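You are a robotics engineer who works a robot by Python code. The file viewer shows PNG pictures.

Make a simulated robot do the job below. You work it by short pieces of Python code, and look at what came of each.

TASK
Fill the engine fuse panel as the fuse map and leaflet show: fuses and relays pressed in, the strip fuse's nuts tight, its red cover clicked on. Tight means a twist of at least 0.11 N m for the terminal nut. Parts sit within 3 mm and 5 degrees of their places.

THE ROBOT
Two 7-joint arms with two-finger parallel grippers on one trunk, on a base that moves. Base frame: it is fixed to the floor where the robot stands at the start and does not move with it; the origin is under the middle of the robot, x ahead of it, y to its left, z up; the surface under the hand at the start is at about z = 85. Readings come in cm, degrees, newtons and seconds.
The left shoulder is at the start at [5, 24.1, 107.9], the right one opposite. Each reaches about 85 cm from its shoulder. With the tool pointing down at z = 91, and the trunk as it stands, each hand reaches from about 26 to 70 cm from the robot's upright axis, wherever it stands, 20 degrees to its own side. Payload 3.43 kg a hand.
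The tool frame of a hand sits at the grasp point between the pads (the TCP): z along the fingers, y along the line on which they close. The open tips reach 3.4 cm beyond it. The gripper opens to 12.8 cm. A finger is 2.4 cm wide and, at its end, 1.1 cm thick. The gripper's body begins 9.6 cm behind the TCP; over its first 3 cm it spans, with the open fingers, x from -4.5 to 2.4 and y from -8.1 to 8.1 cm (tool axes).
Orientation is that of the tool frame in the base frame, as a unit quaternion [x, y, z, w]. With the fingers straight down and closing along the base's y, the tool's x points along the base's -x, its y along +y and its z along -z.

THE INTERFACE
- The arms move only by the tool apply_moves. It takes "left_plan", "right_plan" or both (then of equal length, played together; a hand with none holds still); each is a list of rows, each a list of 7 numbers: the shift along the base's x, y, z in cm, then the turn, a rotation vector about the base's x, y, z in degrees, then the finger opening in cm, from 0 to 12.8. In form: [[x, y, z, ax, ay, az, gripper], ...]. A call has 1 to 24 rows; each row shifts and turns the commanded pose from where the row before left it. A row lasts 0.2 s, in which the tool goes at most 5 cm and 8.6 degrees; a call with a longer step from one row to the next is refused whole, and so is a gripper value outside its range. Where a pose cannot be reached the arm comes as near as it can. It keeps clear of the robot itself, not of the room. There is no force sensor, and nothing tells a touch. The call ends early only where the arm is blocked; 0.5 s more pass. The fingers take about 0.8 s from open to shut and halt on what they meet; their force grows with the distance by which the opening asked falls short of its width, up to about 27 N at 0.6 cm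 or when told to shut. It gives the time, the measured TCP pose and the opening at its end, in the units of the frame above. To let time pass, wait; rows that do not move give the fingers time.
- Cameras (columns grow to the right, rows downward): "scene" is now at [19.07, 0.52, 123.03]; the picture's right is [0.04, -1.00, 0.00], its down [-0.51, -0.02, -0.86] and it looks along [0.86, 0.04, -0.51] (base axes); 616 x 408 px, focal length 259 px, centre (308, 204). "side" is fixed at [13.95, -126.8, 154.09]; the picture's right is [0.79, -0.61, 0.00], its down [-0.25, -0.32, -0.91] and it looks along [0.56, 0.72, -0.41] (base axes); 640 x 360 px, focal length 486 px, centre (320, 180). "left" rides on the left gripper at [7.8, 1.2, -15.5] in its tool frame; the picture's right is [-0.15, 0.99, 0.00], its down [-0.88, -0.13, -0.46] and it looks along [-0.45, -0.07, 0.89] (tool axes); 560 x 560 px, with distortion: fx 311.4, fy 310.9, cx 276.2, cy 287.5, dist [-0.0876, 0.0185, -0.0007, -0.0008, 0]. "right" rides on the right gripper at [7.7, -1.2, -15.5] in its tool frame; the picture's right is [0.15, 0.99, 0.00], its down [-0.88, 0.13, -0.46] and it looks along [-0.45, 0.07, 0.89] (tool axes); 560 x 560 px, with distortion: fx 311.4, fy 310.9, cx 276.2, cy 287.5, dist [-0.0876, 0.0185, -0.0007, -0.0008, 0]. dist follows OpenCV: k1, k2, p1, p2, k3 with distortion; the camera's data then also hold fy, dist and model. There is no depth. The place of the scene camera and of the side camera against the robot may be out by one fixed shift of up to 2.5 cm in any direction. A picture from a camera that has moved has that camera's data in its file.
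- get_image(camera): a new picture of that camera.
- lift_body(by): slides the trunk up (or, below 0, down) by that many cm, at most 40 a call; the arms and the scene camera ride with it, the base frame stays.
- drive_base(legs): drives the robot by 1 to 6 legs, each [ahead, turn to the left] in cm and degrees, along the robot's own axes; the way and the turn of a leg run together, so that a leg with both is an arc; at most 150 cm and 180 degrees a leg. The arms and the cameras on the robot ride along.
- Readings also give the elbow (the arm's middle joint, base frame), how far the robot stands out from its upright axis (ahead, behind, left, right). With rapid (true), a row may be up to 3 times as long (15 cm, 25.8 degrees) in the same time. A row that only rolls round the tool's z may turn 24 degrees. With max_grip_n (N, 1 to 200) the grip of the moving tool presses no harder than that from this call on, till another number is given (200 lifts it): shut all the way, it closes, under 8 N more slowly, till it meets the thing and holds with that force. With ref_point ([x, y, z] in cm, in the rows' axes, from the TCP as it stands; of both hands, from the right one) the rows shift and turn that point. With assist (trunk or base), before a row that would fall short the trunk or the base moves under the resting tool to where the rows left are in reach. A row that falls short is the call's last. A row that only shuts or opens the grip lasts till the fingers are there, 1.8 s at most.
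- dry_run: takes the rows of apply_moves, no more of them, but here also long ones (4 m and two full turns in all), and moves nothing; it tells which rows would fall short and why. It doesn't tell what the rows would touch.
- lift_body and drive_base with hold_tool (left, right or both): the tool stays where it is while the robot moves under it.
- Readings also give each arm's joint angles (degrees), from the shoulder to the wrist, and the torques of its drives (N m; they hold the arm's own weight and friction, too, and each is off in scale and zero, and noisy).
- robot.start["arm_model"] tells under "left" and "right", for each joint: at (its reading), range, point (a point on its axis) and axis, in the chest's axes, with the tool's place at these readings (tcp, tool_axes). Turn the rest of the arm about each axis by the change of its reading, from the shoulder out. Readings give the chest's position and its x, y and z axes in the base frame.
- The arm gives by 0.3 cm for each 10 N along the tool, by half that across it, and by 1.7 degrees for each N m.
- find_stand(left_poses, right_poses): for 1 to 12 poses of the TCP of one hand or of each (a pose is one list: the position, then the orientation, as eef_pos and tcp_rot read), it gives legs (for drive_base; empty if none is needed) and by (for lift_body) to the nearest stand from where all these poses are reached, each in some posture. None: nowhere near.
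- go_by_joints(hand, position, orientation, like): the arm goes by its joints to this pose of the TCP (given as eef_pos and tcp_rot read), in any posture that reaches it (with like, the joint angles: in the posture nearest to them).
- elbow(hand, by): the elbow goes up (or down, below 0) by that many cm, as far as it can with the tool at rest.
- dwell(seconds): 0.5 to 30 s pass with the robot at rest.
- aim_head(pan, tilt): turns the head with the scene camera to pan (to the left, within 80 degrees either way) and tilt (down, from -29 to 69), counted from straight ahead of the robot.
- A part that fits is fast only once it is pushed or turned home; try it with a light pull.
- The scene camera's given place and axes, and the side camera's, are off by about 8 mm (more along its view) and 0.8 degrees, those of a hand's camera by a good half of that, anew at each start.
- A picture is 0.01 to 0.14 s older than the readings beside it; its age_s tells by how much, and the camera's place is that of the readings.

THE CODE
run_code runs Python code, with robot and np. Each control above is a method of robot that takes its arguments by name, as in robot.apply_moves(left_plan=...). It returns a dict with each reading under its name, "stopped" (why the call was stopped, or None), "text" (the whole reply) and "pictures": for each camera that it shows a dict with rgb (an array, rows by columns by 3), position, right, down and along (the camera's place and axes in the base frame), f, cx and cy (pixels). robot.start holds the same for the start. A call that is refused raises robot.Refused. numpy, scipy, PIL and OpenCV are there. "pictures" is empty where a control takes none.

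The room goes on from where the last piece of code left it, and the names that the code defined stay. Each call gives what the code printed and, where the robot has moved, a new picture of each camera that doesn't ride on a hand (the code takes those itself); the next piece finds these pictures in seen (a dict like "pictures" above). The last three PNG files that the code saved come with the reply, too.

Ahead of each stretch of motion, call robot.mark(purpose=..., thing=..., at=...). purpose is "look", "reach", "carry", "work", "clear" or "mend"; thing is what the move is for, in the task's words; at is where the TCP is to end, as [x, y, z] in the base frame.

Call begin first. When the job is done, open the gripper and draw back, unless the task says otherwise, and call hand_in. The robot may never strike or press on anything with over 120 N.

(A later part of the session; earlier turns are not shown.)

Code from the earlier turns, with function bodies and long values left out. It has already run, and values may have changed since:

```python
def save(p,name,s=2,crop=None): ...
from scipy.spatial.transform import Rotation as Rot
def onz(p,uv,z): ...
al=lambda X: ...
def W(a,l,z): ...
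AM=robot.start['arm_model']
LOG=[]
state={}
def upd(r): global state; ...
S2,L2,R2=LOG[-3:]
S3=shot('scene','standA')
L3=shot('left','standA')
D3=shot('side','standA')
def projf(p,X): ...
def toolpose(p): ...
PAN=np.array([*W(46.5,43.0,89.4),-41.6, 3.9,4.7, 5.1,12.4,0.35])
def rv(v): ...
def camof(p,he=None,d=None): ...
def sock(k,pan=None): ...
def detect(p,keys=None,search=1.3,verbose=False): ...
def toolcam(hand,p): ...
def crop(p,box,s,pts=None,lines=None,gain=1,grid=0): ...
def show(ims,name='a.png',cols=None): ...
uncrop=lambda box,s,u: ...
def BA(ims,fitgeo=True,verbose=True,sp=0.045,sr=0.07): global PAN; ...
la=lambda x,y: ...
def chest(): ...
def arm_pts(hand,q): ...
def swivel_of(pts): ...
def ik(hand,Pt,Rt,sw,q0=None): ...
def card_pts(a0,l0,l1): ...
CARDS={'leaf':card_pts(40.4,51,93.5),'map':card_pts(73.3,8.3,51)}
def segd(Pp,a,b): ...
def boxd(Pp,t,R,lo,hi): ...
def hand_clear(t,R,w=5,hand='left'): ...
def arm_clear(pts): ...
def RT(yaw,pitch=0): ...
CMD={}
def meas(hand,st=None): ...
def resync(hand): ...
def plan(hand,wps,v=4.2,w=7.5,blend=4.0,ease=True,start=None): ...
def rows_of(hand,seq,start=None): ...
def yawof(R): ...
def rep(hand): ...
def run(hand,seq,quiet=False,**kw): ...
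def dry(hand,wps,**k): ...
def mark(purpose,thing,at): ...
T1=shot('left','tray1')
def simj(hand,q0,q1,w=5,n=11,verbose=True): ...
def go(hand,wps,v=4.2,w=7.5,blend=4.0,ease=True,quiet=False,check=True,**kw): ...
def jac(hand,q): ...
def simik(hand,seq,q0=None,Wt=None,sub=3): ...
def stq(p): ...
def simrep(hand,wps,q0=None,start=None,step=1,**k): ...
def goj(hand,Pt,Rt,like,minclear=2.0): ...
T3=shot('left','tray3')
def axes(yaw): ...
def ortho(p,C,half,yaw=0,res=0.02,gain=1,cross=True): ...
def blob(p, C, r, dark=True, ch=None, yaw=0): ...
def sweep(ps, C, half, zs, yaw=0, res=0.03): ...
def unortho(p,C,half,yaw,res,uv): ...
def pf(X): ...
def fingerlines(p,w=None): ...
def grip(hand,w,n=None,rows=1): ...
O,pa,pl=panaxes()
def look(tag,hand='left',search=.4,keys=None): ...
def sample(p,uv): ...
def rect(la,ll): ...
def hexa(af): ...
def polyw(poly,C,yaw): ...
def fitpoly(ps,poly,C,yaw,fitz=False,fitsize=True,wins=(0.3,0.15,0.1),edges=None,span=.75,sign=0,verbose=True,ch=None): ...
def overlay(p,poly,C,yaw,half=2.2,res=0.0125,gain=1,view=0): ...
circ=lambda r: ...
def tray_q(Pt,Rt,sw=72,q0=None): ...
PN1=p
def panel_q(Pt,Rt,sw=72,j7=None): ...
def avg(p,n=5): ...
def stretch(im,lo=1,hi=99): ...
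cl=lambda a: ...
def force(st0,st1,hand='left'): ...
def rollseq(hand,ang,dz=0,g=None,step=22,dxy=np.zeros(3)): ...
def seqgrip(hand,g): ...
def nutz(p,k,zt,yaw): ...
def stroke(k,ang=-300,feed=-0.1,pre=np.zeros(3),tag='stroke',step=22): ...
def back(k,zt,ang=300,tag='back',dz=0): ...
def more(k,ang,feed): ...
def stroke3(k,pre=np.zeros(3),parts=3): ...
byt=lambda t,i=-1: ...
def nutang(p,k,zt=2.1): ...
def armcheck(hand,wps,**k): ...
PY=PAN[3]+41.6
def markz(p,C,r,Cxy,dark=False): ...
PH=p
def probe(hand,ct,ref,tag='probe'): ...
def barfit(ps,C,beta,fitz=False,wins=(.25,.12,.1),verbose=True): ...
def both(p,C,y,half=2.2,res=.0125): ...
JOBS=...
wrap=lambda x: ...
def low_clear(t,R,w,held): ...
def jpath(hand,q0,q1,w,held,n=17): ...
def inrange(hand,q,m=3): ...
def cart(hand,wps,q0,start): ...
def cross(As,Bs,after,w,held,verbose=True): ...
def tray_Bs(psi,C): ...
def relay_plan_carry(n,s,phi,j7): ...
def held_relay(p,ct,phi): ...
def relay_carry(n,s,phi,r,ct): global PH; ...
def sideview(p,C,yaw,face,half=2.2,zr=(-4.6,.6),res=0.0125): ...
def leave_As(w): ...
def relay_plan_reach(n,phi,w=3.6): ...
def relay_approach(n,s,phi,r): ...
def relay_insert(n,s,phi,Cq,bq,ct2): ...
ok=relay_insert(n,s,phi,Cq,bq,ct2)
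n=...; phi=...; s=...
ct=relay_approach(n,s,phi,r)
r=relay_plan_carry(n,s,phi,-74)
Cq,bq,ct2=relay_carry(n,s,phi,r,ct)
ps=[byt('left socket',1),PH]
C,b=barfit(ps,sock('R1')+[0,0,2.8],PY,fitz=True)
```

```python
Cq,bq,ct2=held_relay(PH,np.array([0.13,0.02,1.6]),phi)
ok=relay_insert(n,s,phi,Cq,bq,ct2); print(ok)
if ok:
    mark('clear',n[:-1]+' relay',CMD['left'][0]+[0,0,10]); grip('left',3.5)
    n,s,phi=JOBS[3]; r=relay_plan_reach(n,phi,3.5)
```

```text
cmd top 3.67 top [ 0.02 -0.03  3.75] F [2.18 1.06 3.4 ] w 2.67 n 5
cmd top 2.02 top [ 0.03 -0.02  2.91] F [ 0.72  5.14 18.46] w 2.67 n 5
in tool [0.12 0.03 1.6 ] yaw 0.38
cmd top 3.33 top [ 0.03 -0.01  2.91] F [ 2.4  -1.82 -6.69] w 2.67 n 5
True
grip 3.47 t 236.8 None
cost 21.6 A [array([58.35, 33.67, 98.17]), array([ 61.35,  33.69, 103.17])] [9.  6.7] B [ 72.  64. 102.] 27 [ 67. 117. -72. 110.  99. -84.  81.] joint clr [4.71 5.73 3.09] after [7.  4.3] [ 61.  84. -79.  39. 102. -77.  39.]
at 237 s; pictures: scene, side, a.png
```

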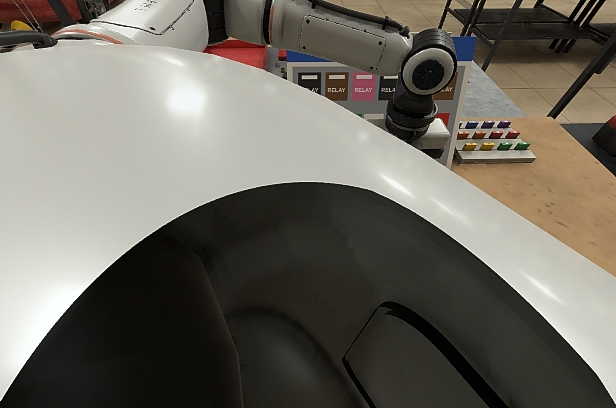

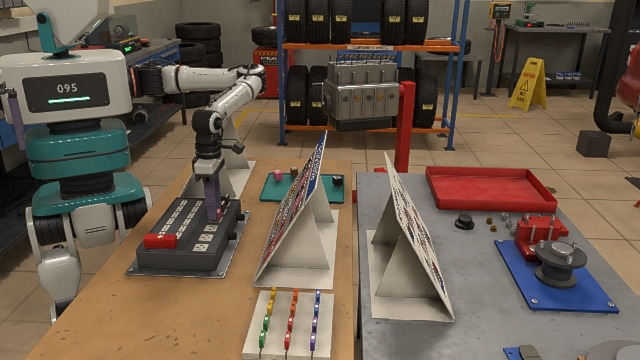

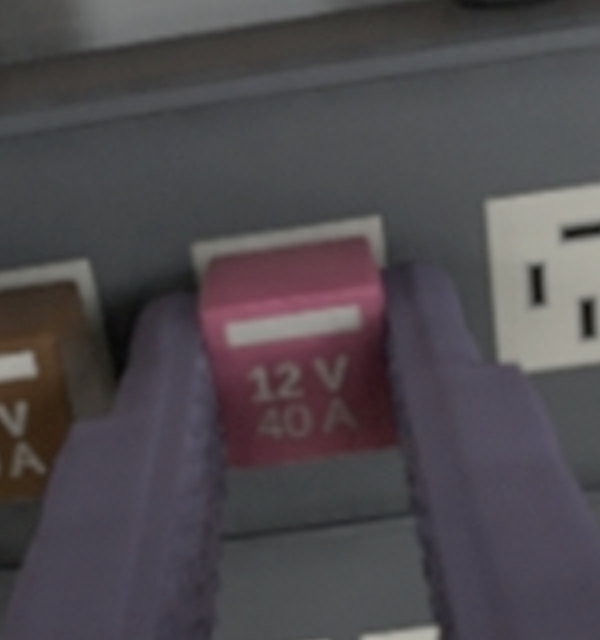

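```python
def relay_insert(n,s,phi,Cq,bq,ct2):
    S_=sock(s); mark('work',n[:-1]+' relay',S_+[0,0,4.65])
    c=CMD['left'][0]+(S_-Cq)*[1,1,0]; top=pf(Cq)[2]; Rn=rv([0,0,-wrap(bq-PY)])@CMD['left'][1]
    at=lambda z:np.array([c[0],c[1],PAN[2]+z+ct2[2]])
    go('left',[(c-[0,0,.3],Rn,None,.3),(at(3.55),None,None,.4)],blend=.1,check=False,quiet=True)
    p=probe('left',ct2,S_); z=pf(camof(p)['t'])[2]-ct2[2]
    if z>3.87: print('pins not in'); show([crop(p,(205,175,355,335),5,gain=1.3)]); return False
    go('left',[(at(1.85),None,None,.45)],check=False,quiet=True)
    p=probe('left',ct2,S_); z=pf(camof(p)['t'])[2]-ct2[2]
    Cq,bq,ct3=held_relay(p,ct2,phi); print('in tool',ct3,'yaw %.2f'%wrap(bq-PY))
    if z>3.05 or np.linalg.norm(ct3-ct2)>.08: print('not home'); show([crop(p,(205,175,355,335),5,gain=1.3)]); return False
    go('left',[(at(z+0.25),None,None,.55)],check=False,quiet=True)
    p=probe('left',ct2,S_); z2=pf(camof(p)['t'])[2]-ct2[2]
    show([crop(p,(205,175,355,335),4,gain=1.3)])
    return z2<z+0.07
ct=relay_approach(n,s,phi,r)
```

```text
t=238.2 left at [ 61.3   33.84 103.14] yaw -179.6 err [-0.05  0.15 -0.03] [-0.12 -0.08  0.15] w 4.18 q [102.  65. -99. 106.  96. -91. -79.] elb [ 64.4  63.8 125.9] stop None
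left socket n 5 rms 0.04 d [ 0.06 -0.04 -0.02 -0.04 -0.01 -0.04] tool-cmd [-0.03  0.16 -0.06]
like [ 67. 117. -72. 110.  99. -84.  81.] min clear [ 4.59  5.75 99.2 ]
t=242.0 left at [ 71.94  63.97 101.99] yaw 26.8 err [-0.06 -0.03 -0.01] [-0.2   0.14 -0.12] w 4.18 q [ 65. 118. -71. 110. 100. -83.  80.] elb [ 52.6  86.8 128.9] stop None
arm clear 4.9 [ 64.  87. -72.  42.  95. -84.  41.]
t=243.8 left at [91.55 69.95 95.22] yaw 26.8 err [-0.07 -0.01 -0.08] [-0.32  0.33 -0.18] w 4.18 q [ 62.  87. -69.  41.  95. -84.  40.] elb [ 62.2  75.3 122. ] stop None
fit [90.83 69.4  89.1 ] yaw 206.9 grow 0.005 med res 0.008 24
arm clear 3.9 [ 57.  84. -72.  38. 100. -78.  39.]
t=245.0 left at [91.79 69.84 90.84] yaw 27.0 err [ 0.05 -0.05 -0.01] [-0.13  0.05 -0.07] w 3.87 q [ 56.  84. -72.  38. 100. -78.  39.] elb [ 62.7  74.3 120.3] stop None
fit [90.8  69.48 89.1 ] yaw 206.8 grow -0.001 med res 0.007 24
relay in tool [0.03 0.09 1.73] -0.25006899937227445
at 245 s; pictures: scene, side, a.png
```

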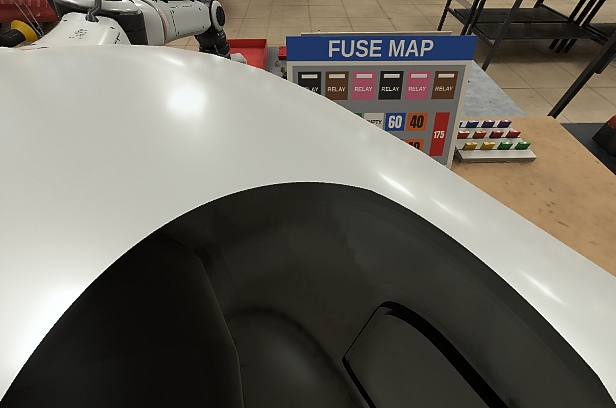

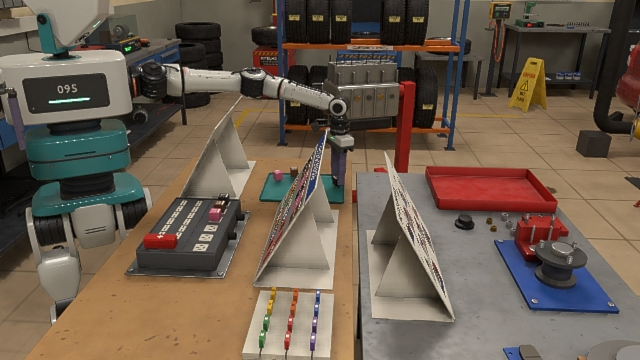

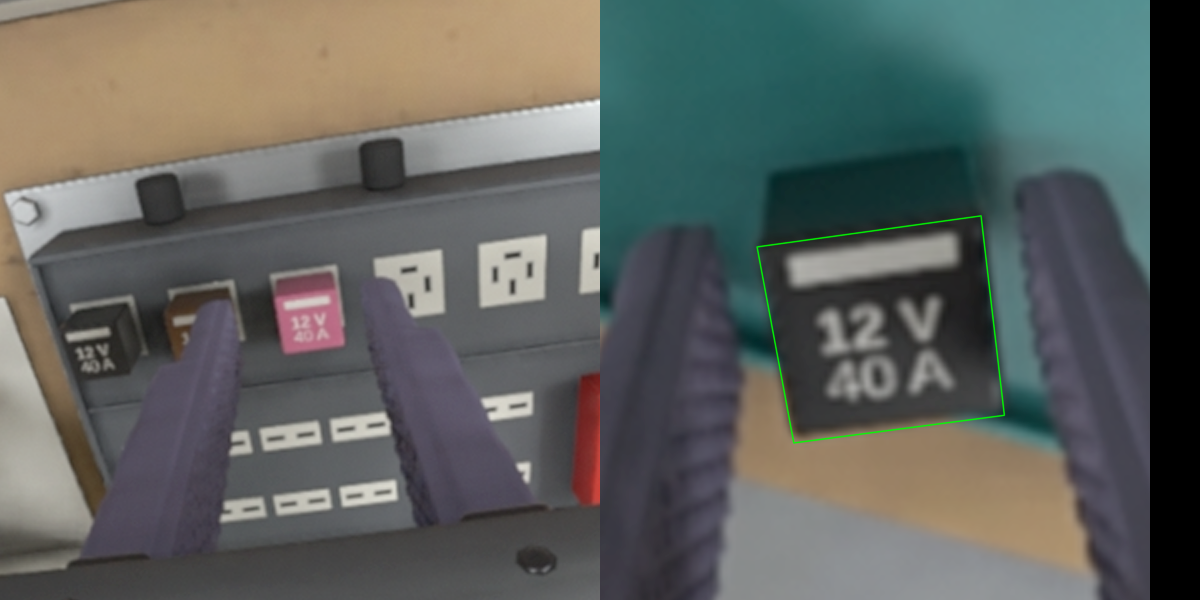

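```python
grip('left',0,200)
r=relay_plan_carry(n,s,phi,-75)
ct[2]=0.5*(ct[2]+1.66)
Cq,bq,ct2=relay_carry(n,s,phi,r,ct)
assert np.linalg.norm((Cq-sock(s))[:2])<.5 and abs(wrap(bq-PY))<2 and abs(ct2[1])<.1 and abs(ct2[0])<.3
ok=relay_insert(n,s,phi,Cq,bq,ct2); print(ok)
if ok:
    mark('clear',n[:-1]+' relay',CMD['left'][0]+[0,0,10]); grip('left',3.5)
    n,s,phi=JOBS[4]; r=relay_plan_reach(n,phi,3.5)
```

```text
grip 2.7 t 245.7 None
cost 20.2 A [array([91.74, 69.89, 97.35]), array([ 69.,  58., 110.])] [6.9 4.3] B [ 58.62  28.66 102.24] -180 [ 107.   53. -108.  100.  100.  -85.  -76.] joint clr [7.86 5.76 3.2 ] after [14.1  8.1] [ 102.   53. -110.  100.   95.  -78.  -75.]
t=248.2 left at [ 68.82  58.05 109.78] yaw 27.0 err [-0.18  0.05 -0.22] [-0.08 -0.06 -0.06] w 2.7 q [  70.  108.  -54.  113.  102. -102.   95.] elb [ 56.   84.3 126.7] stop None
like [ 107.   53. -108.  100.  100.  -85.  -76.] min clear [  7.87   5.72 102.15]
t=252.1 left at [ 58.67  28.58 102.26] yaw -179.8 err [ 0.05 -0.08  0.02] [ 0.14 -0.04 -0.07] w 2.7 q [ 108.   53. -109.   99.  100.  -84.  -76.] elb [ 63.9  58.  128.5] stop None
arm clear 8.3 [ 103.   53. -111.  100.   96.  -78.  -75.]
t=253.2 left at [58.62 28.63 96.87] yaw -179.7 err [ 0.   -0.03 -0.02] [ 0.1  -0.06 -0.  ] w 2.7 q [ 103.   53. -112.  100.   96.  -78.  -75.] elb [ 63.8  57.6 126.6] stop None
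black1 over socket n 4 rms 0.01 d [ 0.04 -0.03 -0.03 -0.02 -0.   -0.04] tool-cmd [ 0.07  0.02 -0.1 ]
in tool [0.04 0.02 1.69] vs socket [ 0.11 -0.01  4.86] yaw 0.40
cmd top 3.55 top [ 0.02 -0.01  3.7 ] F [1.04 0.94 1.31] w 2.7 n 4
cmd top 1.85 top [ 0.02 -0.03  2.9 ] F [ 2.17  6.88 18.85] w 2.7 n 4
in tool [0.04 0.02 1.69] yaw -0.16
cmd top 3.15 top [ 0.03 -0.02  2.9 ] F [ 0.45  0.67 -3.97] w 2.7 n 4
True
grip 3.5 t 257.6 None
cost 19.7 A [array([58.51, 28.66, 98.08]), array([ 61.51,  28.68, 103.08])] [14.   8.4] B [ 72.  64. 106.] 33 [ 61. 119. -62. 109. 104. -87.  86.] joint clr [5.87 5.8  3.39] after [2.9 6.6] [ 64. 124. -96. 108.  96. -59.  74.]
at 258 s; pictures: scene, side, a.png
```

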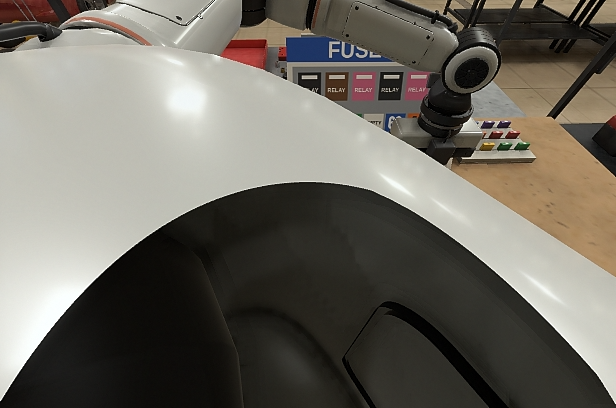

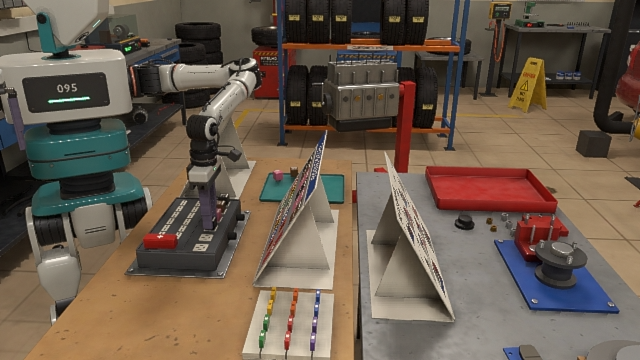

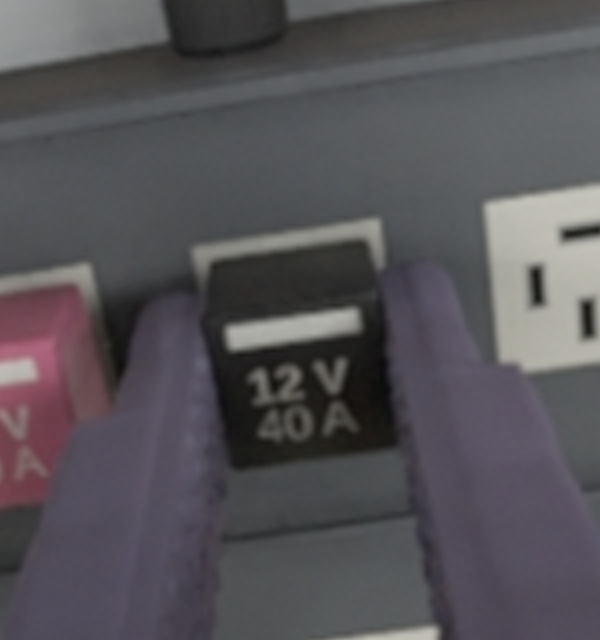

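```python
ct=relay_approach(n,s,phi,r)
assert np.abs(ct[:2]).max()<.3
import shutil; shutil.copy('a.png','b.png')
grip('left',0,200)
r=relay_plan_carry(n,s,phi,13)
ct[2]=0.5*(ct[2]+1.66)
Cq,bq,ct2=relay_carry(n,s,phi,r,ct)
```

```text
t=258.8 left at [ 61.55  28.92 103.02] yaw 179.8 err [ 0.04  0.24 -0.06] [ 0.01  0.02 -0.15] w 4.19 q [ 109.   54. -109.   95.  100.  -85.  -82.] elb [ 64.   58.5 128.7] stop None
left socket n 6 rms 0.03 d [-0.03 -0.03 -0.04 -0.06  0.04 -0.03] tool-cmd [ 0.    0.14 -0.08]
like [ 61. 119. -62. 109. 104. -87.  86.] min clear [ 5.78  5.76 99.39]
t=262.5 left at [ 72.01  64.03 106.04] yaw 33.1 err [0.01 0.03 0.04] [-0.1  -0.07 -0.06] w 4.19 q [ 59. 120. -61. 109. 104. -87.  85.] elb [ 52.1  86.5 130.6] stop None
arm clear 9.1 [ 62. 128. -88. 110. 100. -65.  73.]
t=264.0 left at [70.33 73.03 95.16] yaw 33.1 err [-0.16 -0.05 -0.14] [-0.21 -0.14 -0.05] w 4.19 q [ 61. 128. -88. 110. 100. -64.  73.] elb [ 48.6  88.9 131.4] stop None
fit [69.93 73.86 89.1 ] yaw 123.1 grow -0.019 med res 0.010 24
arm clear 6.9 [ 61. 124. -95. 108.  98. -58.  74.]
t=265.4 left at [70.68 73.06 90.83] yaw 33.2 err [ 0.09 -0.06 -0.02] [-0.2  -0.14 -0.02] w 3.9 q [ 62. 124. -96. 108.  97. -58.  74.] elb [ 49.9  88.4 130.1] stop None
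fit [69.88 73.92 89.1 ] yaw 123.2 grow -0.017 med res 0.004 24
relay in tool [0.17 0.2  1.65] 0.0714152109180759
grip 2.71 t 266.1 None
cost 19.7 A [array([70.59, 73.12, 97.35]), array([ 69.,  58., 106.])] [2.9 7.8] B [ 61.63  25.67 106.24] -90 [102.  49. -95.  87.  97. -95.   8.] joint clr [6.42 5.37 3.43] after [14.6  6.4] [ 92.  45. -98.  88.  92. -83.  13.]
t=267.9 left at [ 68.97  58.11 105.94] yaw 33.2 err [-0.03  0.11 -0.06] [-0.06 -0.05  0.01] w 2.71 q [ 56. 113. -54. 115. 104. -88.  99.] elb [ 54.9  84.8 129.9] stop None
like [102.  49. -95.  87.  97. -95.   8.] min clear [  6.21   5.12 101.49]
t=270.6 left at [ 61.63  25.72 106.25] yaw -89.8 err [-0.    0.05  0.01] [ 0.1  -0.05 -0.14] w 2.71 q [100.  49. -91.  87.  96. -97.   8.] elb [ 63.5  55.6 126. ] stop None
arm clear 5.4 [ 91.  45. -94.  89.  90. -86.  13.]
t=272.1 left at [58.72 23.45 96.85] yaw -89.6 err [ 0.07 -0.21 -0.04] [ 0.07 -0.06  0.11] w 2.67 q [ 90.  45. -94.  88.  90. -86.  13.] elb [ 63.2  53.1 122.4] stop None
pink1 over socket n 8 rms 0.03 d [ 0.07  0.06  0.02  0.01 -0.03 -0.07] tool-cmd [ 0.04 -0.07 -0.03]
in tool [0.14 0.08 1.66] vs socket [0.13 0.07 4.96] yaw 0.45
at 272 s; pictures: scene, side, b.png, a.png
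```

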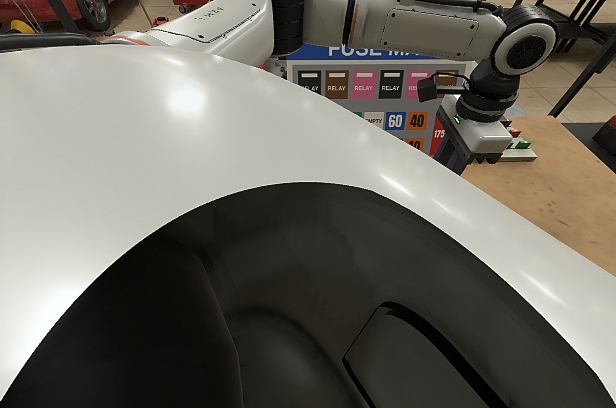

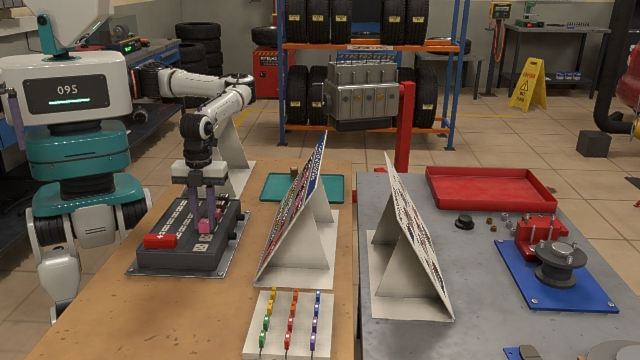

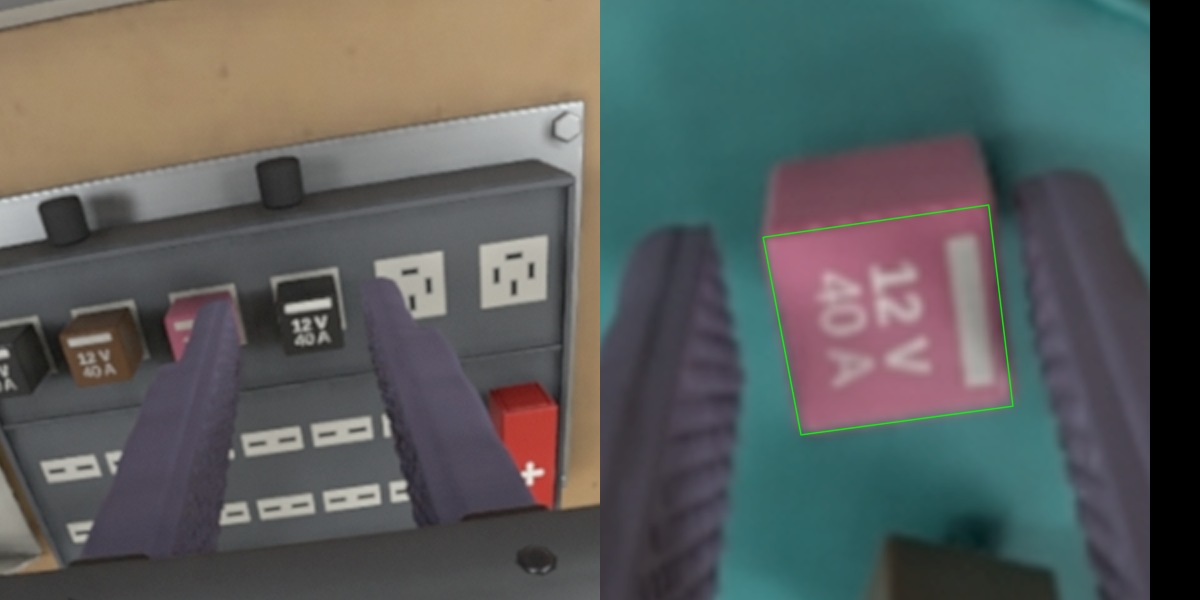

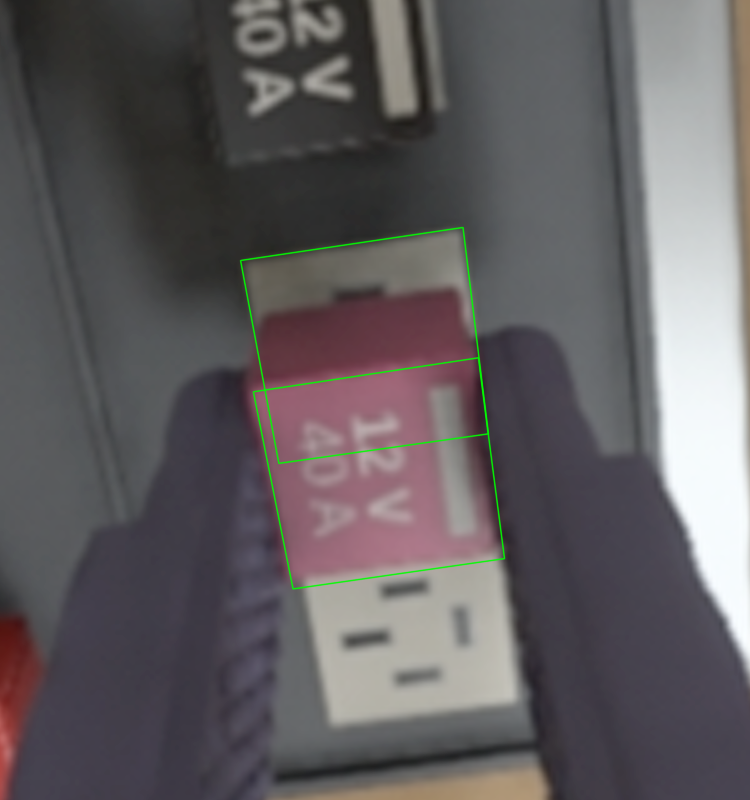

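```python
BAR=(0.4,2.0,1.0)
Cq,bq,ct2=held_relay(PH,ct2,phi)
ok=relay_insert(n,s,phi,Cq,bq,ct2); print(ok)
if ok:
    mark('clear',n[:-1]+' relay',CMD['left'][0]+[0,0,10]); grip('left',3.5)
    n,s,phi=JOBS[5]; r=relay_plan_reach(n,phi,3.5)
```

```text
cmd top 3.55 top [-0.07  0.11  3.75] F [-1.2  -0.83  3.15] w 2.72 n 8
cmd top 1.85 top [-0.06  0.08  2.93] F [ 0.07  5.2  16.74] w 2.71 n 9
in tool [ 0.22 -0.01  1.66] yaw -0.59
cmd top 3.18 top [-0.06  0.07  2.93] F [ 1.88 -2.23 -3.58] w 2.71 n 8
True
grip 3.52 t 276.7 None
cost 22.0 A [array([58.63, 23.5 , 98.08]), array([ 61.63,  23.52, 103.08])] [12.8  5.6] B [ 72.  64. 106.] 99 [ 61. 119. -62. 109. 104. -87. 152.] joint clr [4.08 5.23 4.06] after [8.7 8.2] [ 65. 119. -97.  92. 102. -61. 128.]
at 277 s; pictures: scene, side, a.png
```

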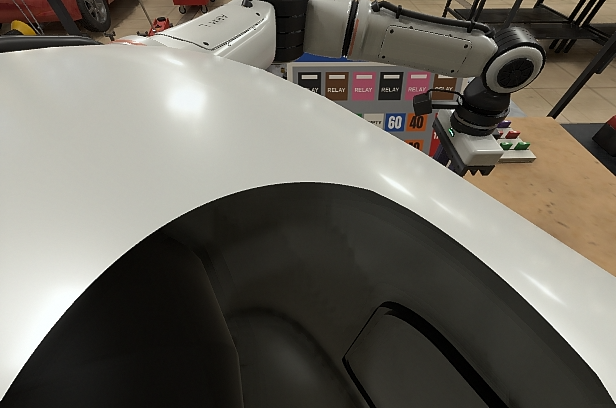

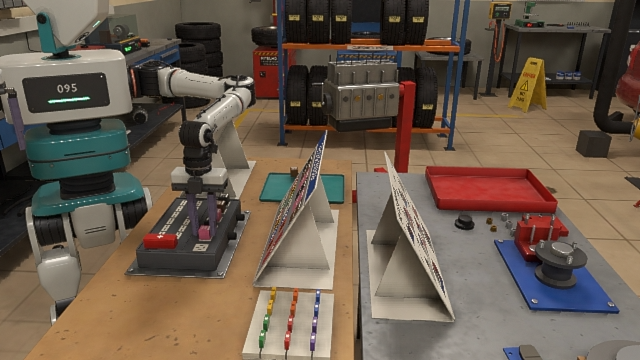

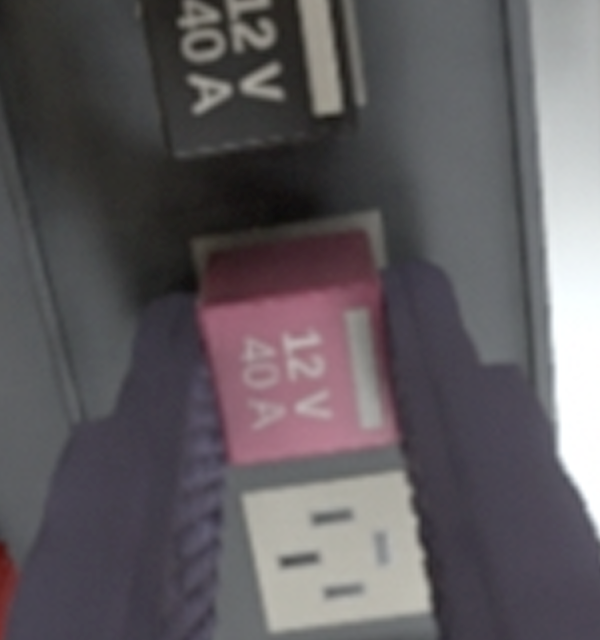

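```python
ct=relay_approach(n,s,phi,r)
assert np.abs(ct[:2]).max()<.3
shutil.copy('a.png','b.png')
grip('left',0,200)
r=relay_plan_carry(n,s,phi,99)
ct[2]=0.5*(ct[2]+1.66)
Cq,bq,ct2=relay_carry(n,s,phi,r,ct)
```

```text
t=278.5 left at [ 61.59  23.45 103.13] yaw -90.0 err [-0.04 -0.07  0.04] [-0.09 -0.21 -0.05] w 4.2 q [ 95.  46. -90.  83.  93. -93.   7.] elb [ 63.3  53.7 125. ] stop None
left socket n 10 rms 0.03 d [ 0.05 -0.01  0.07 -0.   -0.03 -0.04] tool-cmd [-0.08 -0.07  0.05]
like [ 61. 119. -62. 109. 104. -87. 152.] min clear [ 4.11  5.2  99.88]
t=281.9 left at [ 72.    64.05 106.03] yaw 98.8 err [-0.    0.05  0.03] [-0.08 -0.2  -0.1 ] w 4.2 q [ 59. 120. -61. 109. 104. -86. 151.] elb [ 52.3  86.8 130.7] stop None
arm clear 10.2 [ 63. 123. -89.  94. 104. -68. 127.]
t=283.6 left at [75.79 76.69 95.39] yaw 98.7 err [-0.06  0.03  0.09] [-0.26 -0.11 -0.21] w 4.2 q [ 62. 123. -88.  94. 105. -67. 127.] elb [ 50.1  88.  129.8] stop None
fit [75.6  77.65 89.1 ] yaw 99.2 grow 0.005 med res 0.007 24
arm clear 8.4 [ 62. 119. -96.  92. 104. -60. 128.]
t=284.8 left at [75.89 76.7  90.92] yaw 99.2 err [0.08 0.07 0.07] [-0.06 -0.03 -0.26] w 3.92 q [ 62. 120. -96.  92. 104. -60. 127.] elb [ 51.7  87.2 129.2] stop None
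fit [75.59 77.72 89.1 ] yaw 99.5 grow 0.002 med res 0.008 24
relay in tool [-0.05  0.09  1.77] 0.2714065656798539
grip 2.69 t 285.6 None
cost 23.2 A [array([75.81, 76.63, 97.35]), array([ 69.,  58., 110.])] [8.1 9.2] B [ 61.66  20.67 106.24] 0 [100.  40. -93.  74.  96. -95.  95.] joint clr [7.26 4.72 4.16] after [15.4  5.9] [ 91.  36. -96.  75.  92. -85.  99.]
t=287.9 left at [ 69.12  57.92 110.04] yaw 99.7 err [ 0.12 -0.08  0.04] [-0.14 -0.07  0.19] w 2.69 q [ 54. 113. -45. 112. 107. -95. 165.] elb [ 54.7  84.4 130.3] stop None
like [100.  40. -93.  74.  96. -95.  95.] min clear [  7.19   4.6  102.59]
t=290.8 left at [ 61.65  20.59 106.26] yaw 0.4 err [-0.01 -0.08  0.02] [ 0.01 -0.24  0.07] w 2.69 q [100.  40. -92.  74.  96. -96.  95.] elb [ 61.9  50.6 126.8] stop None
arm clear 5.6 [ 91.  36. -95.  75.  92. -86.  99.]
t=292.6 left at [58.57 18.63 96.94] yaw 0.5 err [-0.11 -0.02  0.04] [-0.04 -0.22  0.16] w 2.69 q [ 90.  36. -94.  75.  91. -86. 100.] elb [ 61.3  48.4 122.9] stop None
brown1 over socket n 7 rms 0.02 d [-0.06 -0.03 -0.01 -0.02  0.04 -0.04] tool-cmd [-0.12 -0.07 -0.01]
in tool [0.02 0.01 1.72] vs socket [-0.13 -0.05  4.92] yaw 0.10
at 293 s; pictures: scene, side, b.png, a.png
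```

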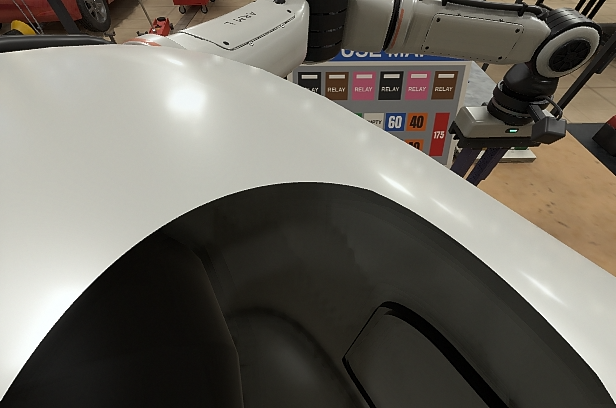

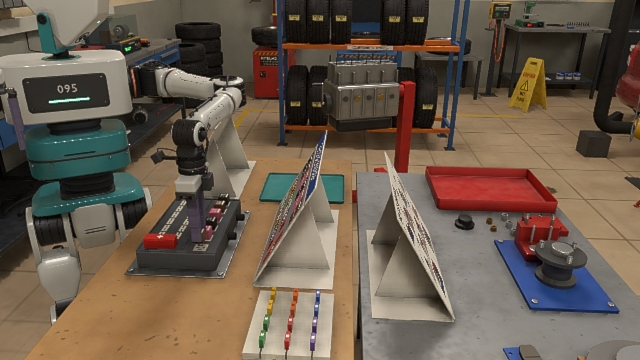

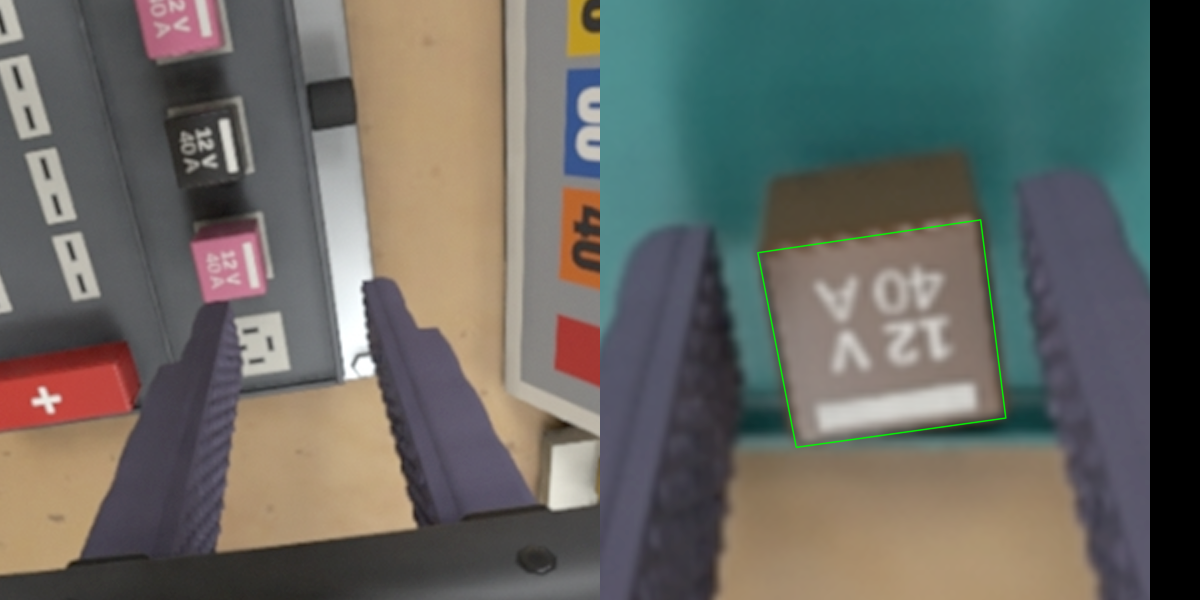

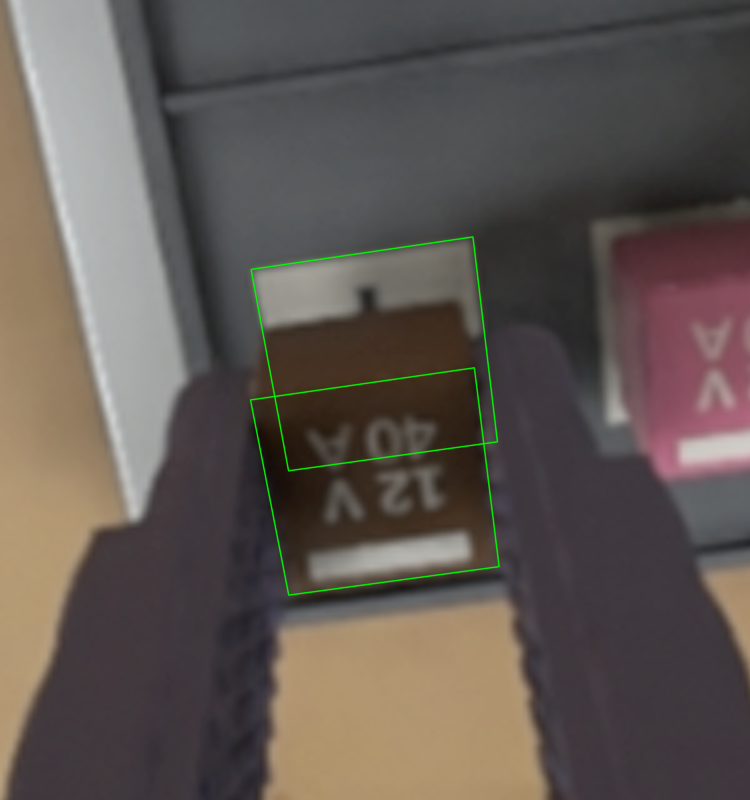

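```python
ok=relay_insert(n,s,phi,Cq,bq,ct2); print(ok)
R5pic=LOG[-1]
cands=[p_ for p_ in LOG if p_['cam'] in('left','right') and (lambda uv:(uv.min()>10 and uv[0]<550 and uv[1]<400))(projf(camof(p_),W(80,-4,88))) and ((W(80,-4,88)-camof(p_)['position'])@camof(p_)['along']>5)]
print([(p_['id'],p_['cam'],p_['tag']) for p_ in cands])
show([ortho(x,W(83,-3,88.5),(13,12),0,0.06,gain=1.2) for x in (T1,S3,D3)],'b.png')
```

```text
cmd top 3.55 top [-0.06  0.02  3.76] F [-1.66 -1.16  2.8 ] w 2.69 n 5
cmd top 1.85 top [-0.05  0.    2.9 ] F [-1.68  3.46 15.81] w 2.69 n 4
in tool [0.02 0.01 1.72] yaw 0.38
cmd top 3.15 top [-0.05 -0.    2.9 ] F [-2.71 -1.74 -3.8 ] w 2.69 n 4
True
[(6, 'right', 'lifted'), (12, 'left', 'standA'), (15, 'left', ''), (16, 'left', ''), (17, 'left', 'tray1'), (122, 'left', 'left socket')]
at 296 s; pictures: scene, side, a.png, b.png
```

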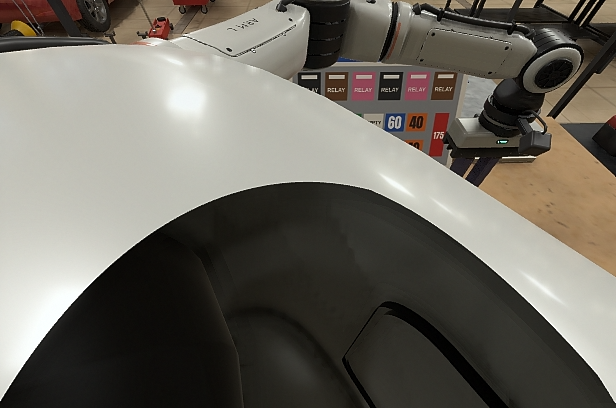

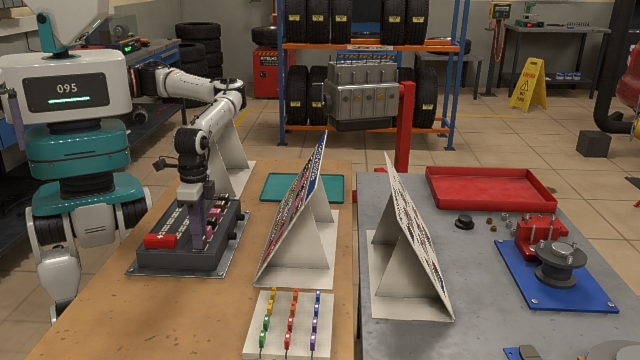

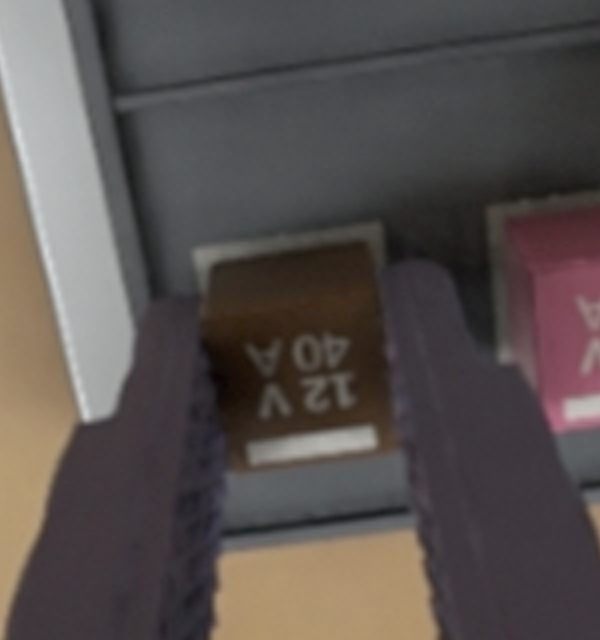

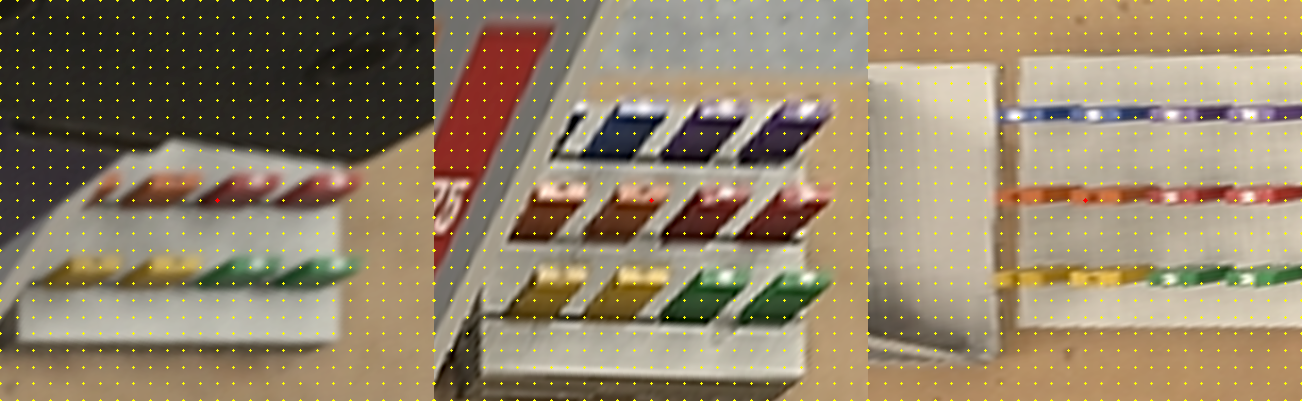

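```python
cT1=camof(T1); cR2=camof(R2); cL3=camof(L3)
print('map BR',al(onz(cT1,(120.5,319),84.9)),al(onz(cR2,(38,221.5),84.9)),al(onz(cL3,(376,325),84.9)),'BL',al(onz(camof(T3),(178.5,185.5),84.9)),al(onz(camof(PN1),(128.5,179),84.9)))
CARDS['map']=card_pts(73.0,8.6,51.2)
import copy
real=copy.deepcopy(state)
def setstand(a_,l_,hd,z=122.75):
    state['chest position']=list(W(a_,l_,z)); state['chest axes']=Rot.from_euler('z',hd-41.6,degrees=True).as_matrix().T.tolist()
tg={'blue1':(W(88.2,2.9,90.6),RT(90,9)),'red2':(W(83.3,-10,90.6),RT(90)),'M0':(sock('M0')+[0,0,4.3],RT(90)),'F5':(sock('F5')+[0,0,4.3],RT(90))}
rng=np.array(AM['right']['range'])
for l0,hd in[(8,60),(12,50),(8,45),(14,45),(18,45),(12,40),(16,52)]:
    setstand(10.5,l0,hd); print('stand',l0,hd,'shoulder',al(arm_pts('right',[0]*7)[2][1]))
    for k,(Pt,Rt) in tg.items():
        o=[]
        for sw in(-75,-100,-120):
            q_,e=ik('right',Pt,Rt,sw,[70,60,-70,80,-80,90,-150 if k in('blue1','red2') else -100]); o.append(f"{np.round(q_).astype(int)}{'' if e<.05 else '!'}")
        print('  ',k,*o)
state=real
```

```text
map BR [72.92 10.56 84.9 ] [73.18 11.34 84.9 ] [73.94 10.68 84.9 ] BL [73.4  52.82 84.9 ] [73.31 52.79 84.9 ]
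stand 8 60 shoulder [ 33.89   0.27 122.75]
   blue1 [  44   89  -61   59  -73   70 -244] [ 178  103 -174   59  -95   83 -242] [   5   68   18   59 -113   92 -245]
   red2 [  87  107 -105   74  -84   73 -244] [ 127  113 -123   74 -104   88 -245] [ -31   60   54   74 -120  100 -249]
   M0 [  97   33 -109   88  -83   75 -157] [  77   34  -79   88 -101   93 -157] [  62   29  -56   88 -116  106 -162]
   F5 [ 108   59 -121  135  -94   73 -137] [  62   62  -69  135 -103   96 -140] [  35   51  -39  135 -111  114 -146]
stand 12 50 shoulder [ 32.19   0.33 122.75]
   blue1 [  83   75 -100   51  -72   72 -248] [  47   72  -43   51  -95   83 -246] [  36   64  -15   51 -113   91 -248]
   red2 [  85   94 -103   68  -83   74 -247] [ 159  104 -155   68 -103   88 -247] [  -6   66   28   68 -120   98 -252]
   M0 [  96   24 -108   87  -83   76 -160] [  78   26  -81   87 -101   93 -160] [  64   21  -61   87 -116  106 -165]
   F5 [ 105   52 -117  133  -94   73 -141] [  67   55  -75  133 -103   96 -144] [  42   46  -47  133 -111  113 -150]
stand 8 45 shoulder [ 31.09  -5.52 122.75]
   blue1 [  84   61 -102   44  -71   72 -245] [  66   60  -63   44  -94   82 -244] [  55   55  -35   44 -113   89 -246]
   red2 [  91   82 -109   67  -83   74 -241] [  27   75  -24   67 -103   88 -241] [  20   65   -1   67 -120   98 -246]
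   M0 [  94    9 -106   68  -80   77 -168] [  80   10  -83   68 -101   91 -168] [  70    7  -64   68 -118  102 -172]
   F5 [ 101   39 -112  121  -90   73 -145] [  73   41  -80  121 -102   95 -147] [  53   35  -58  121 -112  112 -152]
stand 14 45 shoulder [ 31.09   0.48 122.75]
   blue1 [  83   68 -101   45  -71   73 -251] [  60   66  -56   45  -94   83 -249] [  49   60  -28   45 -113   90 -251]
   red2 [  87   86 -105   64  -82   74 -249] [   9   77   -5   64 -103   88 -249] [  10   67   11   64 -120   98 -253]
   M0 [  96   20 -107   86  -83   76 -161] [  78   22  -82   86 -101   93 -162] [  65   18  -62   86 -116  106 -166]
   F5 [ 104   49 -116  132  -93   73 -144] [  69   52  -77  132 -102   96 -147] [  45   44  -51  132 -111  113 -152]
stand 18 45 shoulder [ 31.09   4.48 122.75]
   blue1 [  82   71  -99   44  -70   74 -255] [  56   69  -52   44  -94   83 -254] [  45   63  -23   44 -112   91 -256]
   red2 [  63   89  -81   60  -82   75 -255] [ 179  103 -175   60 -103   87 -256] [   5   68   17   60 -121   97 -259]
   M0 [  98   27 -108   96  -85   75 -158] [  77   29  -81   96 -101   94 -159] [  62   24  -61   96 -115  108 -164]
   F5 [ 107   56 -120  139  -96   73 -144] [  64   59  -73  139 -103   96 -148] [  37   49  -43  139 -111  114 -154]
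stand 12 40 shoulder [ 29.83  -3.26 122.75]
   blue1 [  84   55 -102   37  -70   74 -251] [  70   54  -67   37  -94   82 -250] [  62   51  -41   37 -113   88 -251]
   red2 [  88   76 -106   61  -82   75 -246] [  44   72  -41   61 -103   87 -247] [  32   63  -12   61 -121   97 -250]
   M0 [  95    9 -106   73  -81   77 -167] [  80   10  -83   73 -101   92 -168] [  68    7  -65   73 -118  103 -172]
   F5 [ 101   39 -112  124  -91   73 -147] [  73   41  -81  124 -102   95 -149] [  52   35  -58  124 -112  112 -154]
stand 16 52 shoulder [ 32.59   5.09 122.75]
   blue1 [  76   82  -94   52  -72   72 -252] [  26   76  -22   52  -94   83 -251] [  21   68    1   52 -112   92 -253]
   red2 [  90   99 -108   65  -82   74 -253] [ 141  107 -136   65 -103   88 -254] [ -19   65   42   65 -120   98 -258]
   M0 [  98   34 -109   99  -85   75 -155] [  76   36  -80   99 -101   94 -156] [  59   30  -57   99 -115  108 -161]
   F5 [ 111   62 -125  141  -97   73 -141] [  57   65  -67  141 -104   96 -145] [  29   53  -35  141 -111  114 -151]
at 296 s; pictures: none, as the robot has not moved
```

```python
CARDS['map']=card_pts(73.2,10.6,52.8)
mark('clear','brown relay',W(46,30,116))
grip('left',3.5)
c=CMD['left'][0]
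wps=[(c+[0,0,4],None,3.5,2.2),(W(54,22,107),RT(-10),5),(W(46,30,116),RT(-35),7)]
simrep('left',wps,step=3)
assert armcheck('left',wps)>3
go('left',wps,blend=2)
PRD=avg(look('relays done'),3)
allp=[x for x in LOG if x['tag'] in('left socket','relays done')]
for i in range(6):
    ps=[PRD]+[x for x in allp if x['id']>=allp[min(i,4)]['id'] and x is not PRD][:0]
show([ortho(PRD,sock('R2')-pl*2.5-pa*6+[0,0,2.87],(17,11),PY,0.025,gain=1.3,cross=False)])
for i in range(6):
    C,b=barfit([PRD],sock('R%d'%i)+[0,0,2.88],PY,verbose=False); print(i,pf(C)-pf(sock('R%d'%i)),round(b-PY,1))
```

```text
grip 3.51 t 297.7 None
[ 57.61  19.52 101.07] -2 [ 94.  38. -94.  79.  93. -89.  99.] [ 61.6  49.3 124.8] clear 18.3 7.3
[ 51.48  24.52 109.84] -18 [103.  42. -89.  97. 101. -99.  97.] [ 62.3  52.1 128.6] clear 20.0 9.9
[ 46.  30. 116.] -35 [ 109.   44.  -82.  109.  111. -105.   93.] [ 62.3  53.8 131.2] clear 16.8 11.5
arm clear 5.7 [ 109.   44.  -82.  109.  111. -105.   93.]
t=299.9 left at [ 45.9   30.02 115.92] yaw -35.0 err [-0.1   0.02 -0.08] [0.02 0.02 0.01] w 7.0 q [ 109.   44.  -82.  109.  110. -105.   93.] elb [ 62.5  53.5 131. ] stop None
relays done n 12 rms 0.02 d [-0.04  0.04 -0.01  0.01  0.03 -0.01] tool-cmd [-0.1   0.06 -0.14]
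0 [-0.05 -0.02  2.88] 0.2
1 [-0.05  0.01  2.88] -0.4
2 [-0.03 -0.03  2.88] -0.2
3 [-0.08 -0.04  2.88] 0.9
4 [-0.05  0.02  2.88] -0.3
5 [-0.04  0.03  2.88] 0.7
at 300 s; pictures: scene, side, a.png
```

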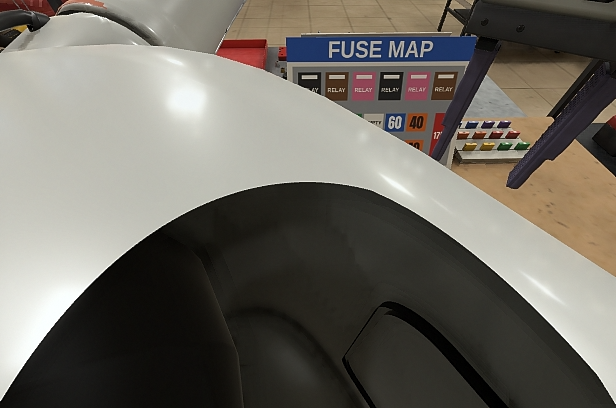

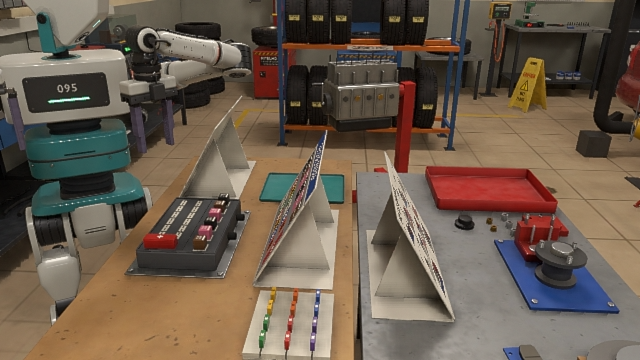

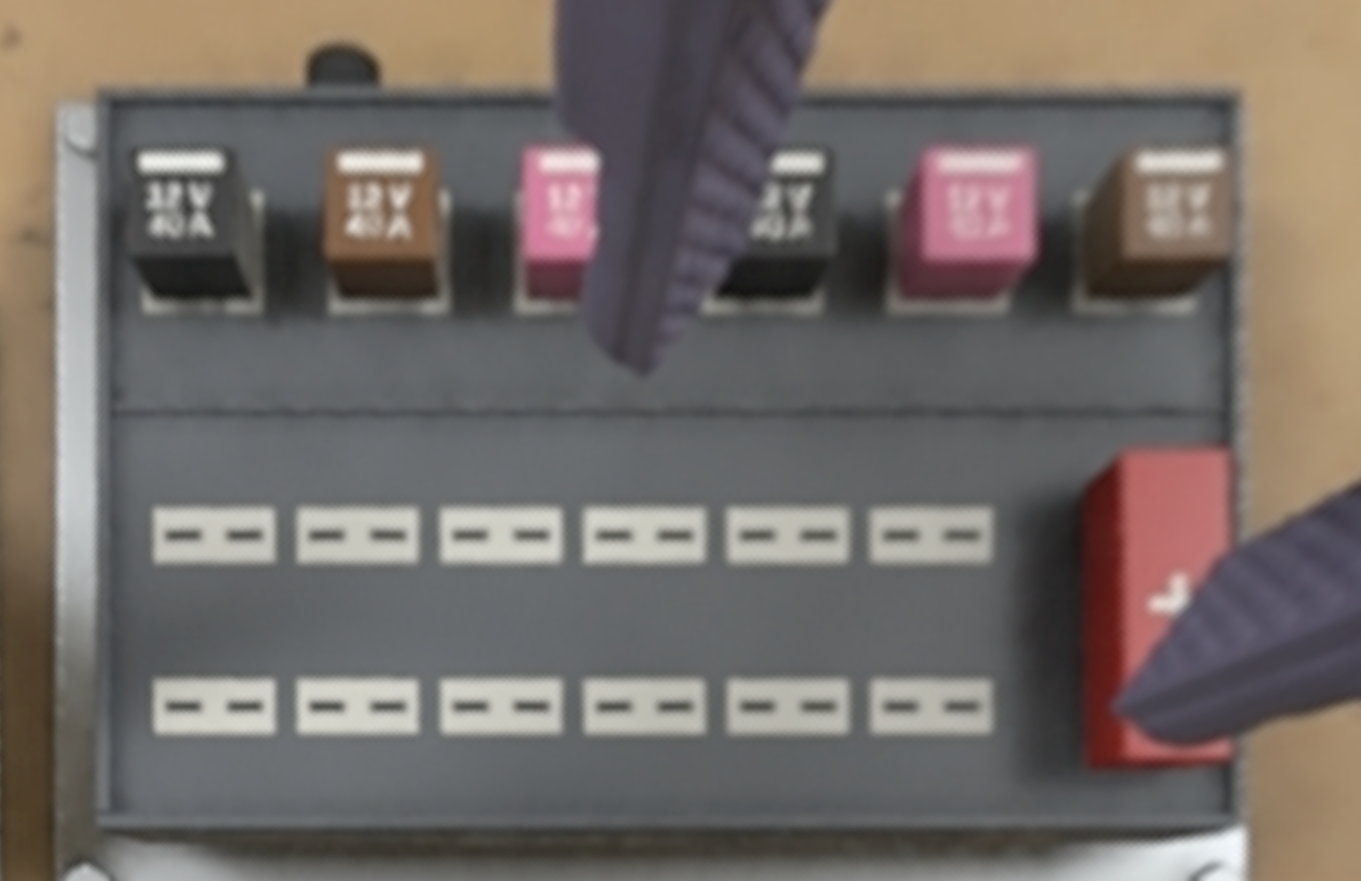

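```python
cp,C_=chest(); hd=np.degrees(np.arctan2(C_[1,0],C_[0,0])); goal=W(10.3,8,0); d=(goal-cp)[:2]; ang=np.degrees(np.arctan2(d[1],d[0])); dist=np.linalg.norm(d)
legs=[[0,float(wrap(ang-hd))],[float(dist),0],[0,float(wrap(44-41.6-ang))]]; print(al(cp),hd+41.6,legs)
mark('reach','red 50 A fuse',W(83.3,-5.2,90.6))
r=upd(robot.drive_base(legs=legs)); print(r['stopped'],state['robot x, y, heading'],al(chest()[0]))
mark('look','fuse panel',np.array(state['right_eef_pos']))
r=upd(robot.aim_head(pan=-12,tilt=42))
resync('left');resync('right')
pB=avg(look('standB','right',search=1.0),2); save(pB,'a.png',2)
print(state['right_joint angles'],al(CMD['right'][0]),yawof(CMD['right'][1]))
```

```text
[ 10.37  55.12 123.05] -59.872866942914236 [[0, -30.215001487862253], [47.117091385481466, 0], [0, 134.0878684307765]]
None [12.8, -0.85, 2.0] [ 10.36   7.97 123.03]
standB n 9 rms 0.02 d [-0.01  0.01  0.05  0.04 -0.02 -0.03] tool-cmd [-0.06  0.01  0.07]
[105.1, 39.0, -69.9, 101.9, -70.6, 115.7, -110.3] [ 51.84  22.83 120.28] 43.38509828409383
at 311 s; pictures: scene, side, a.png
```

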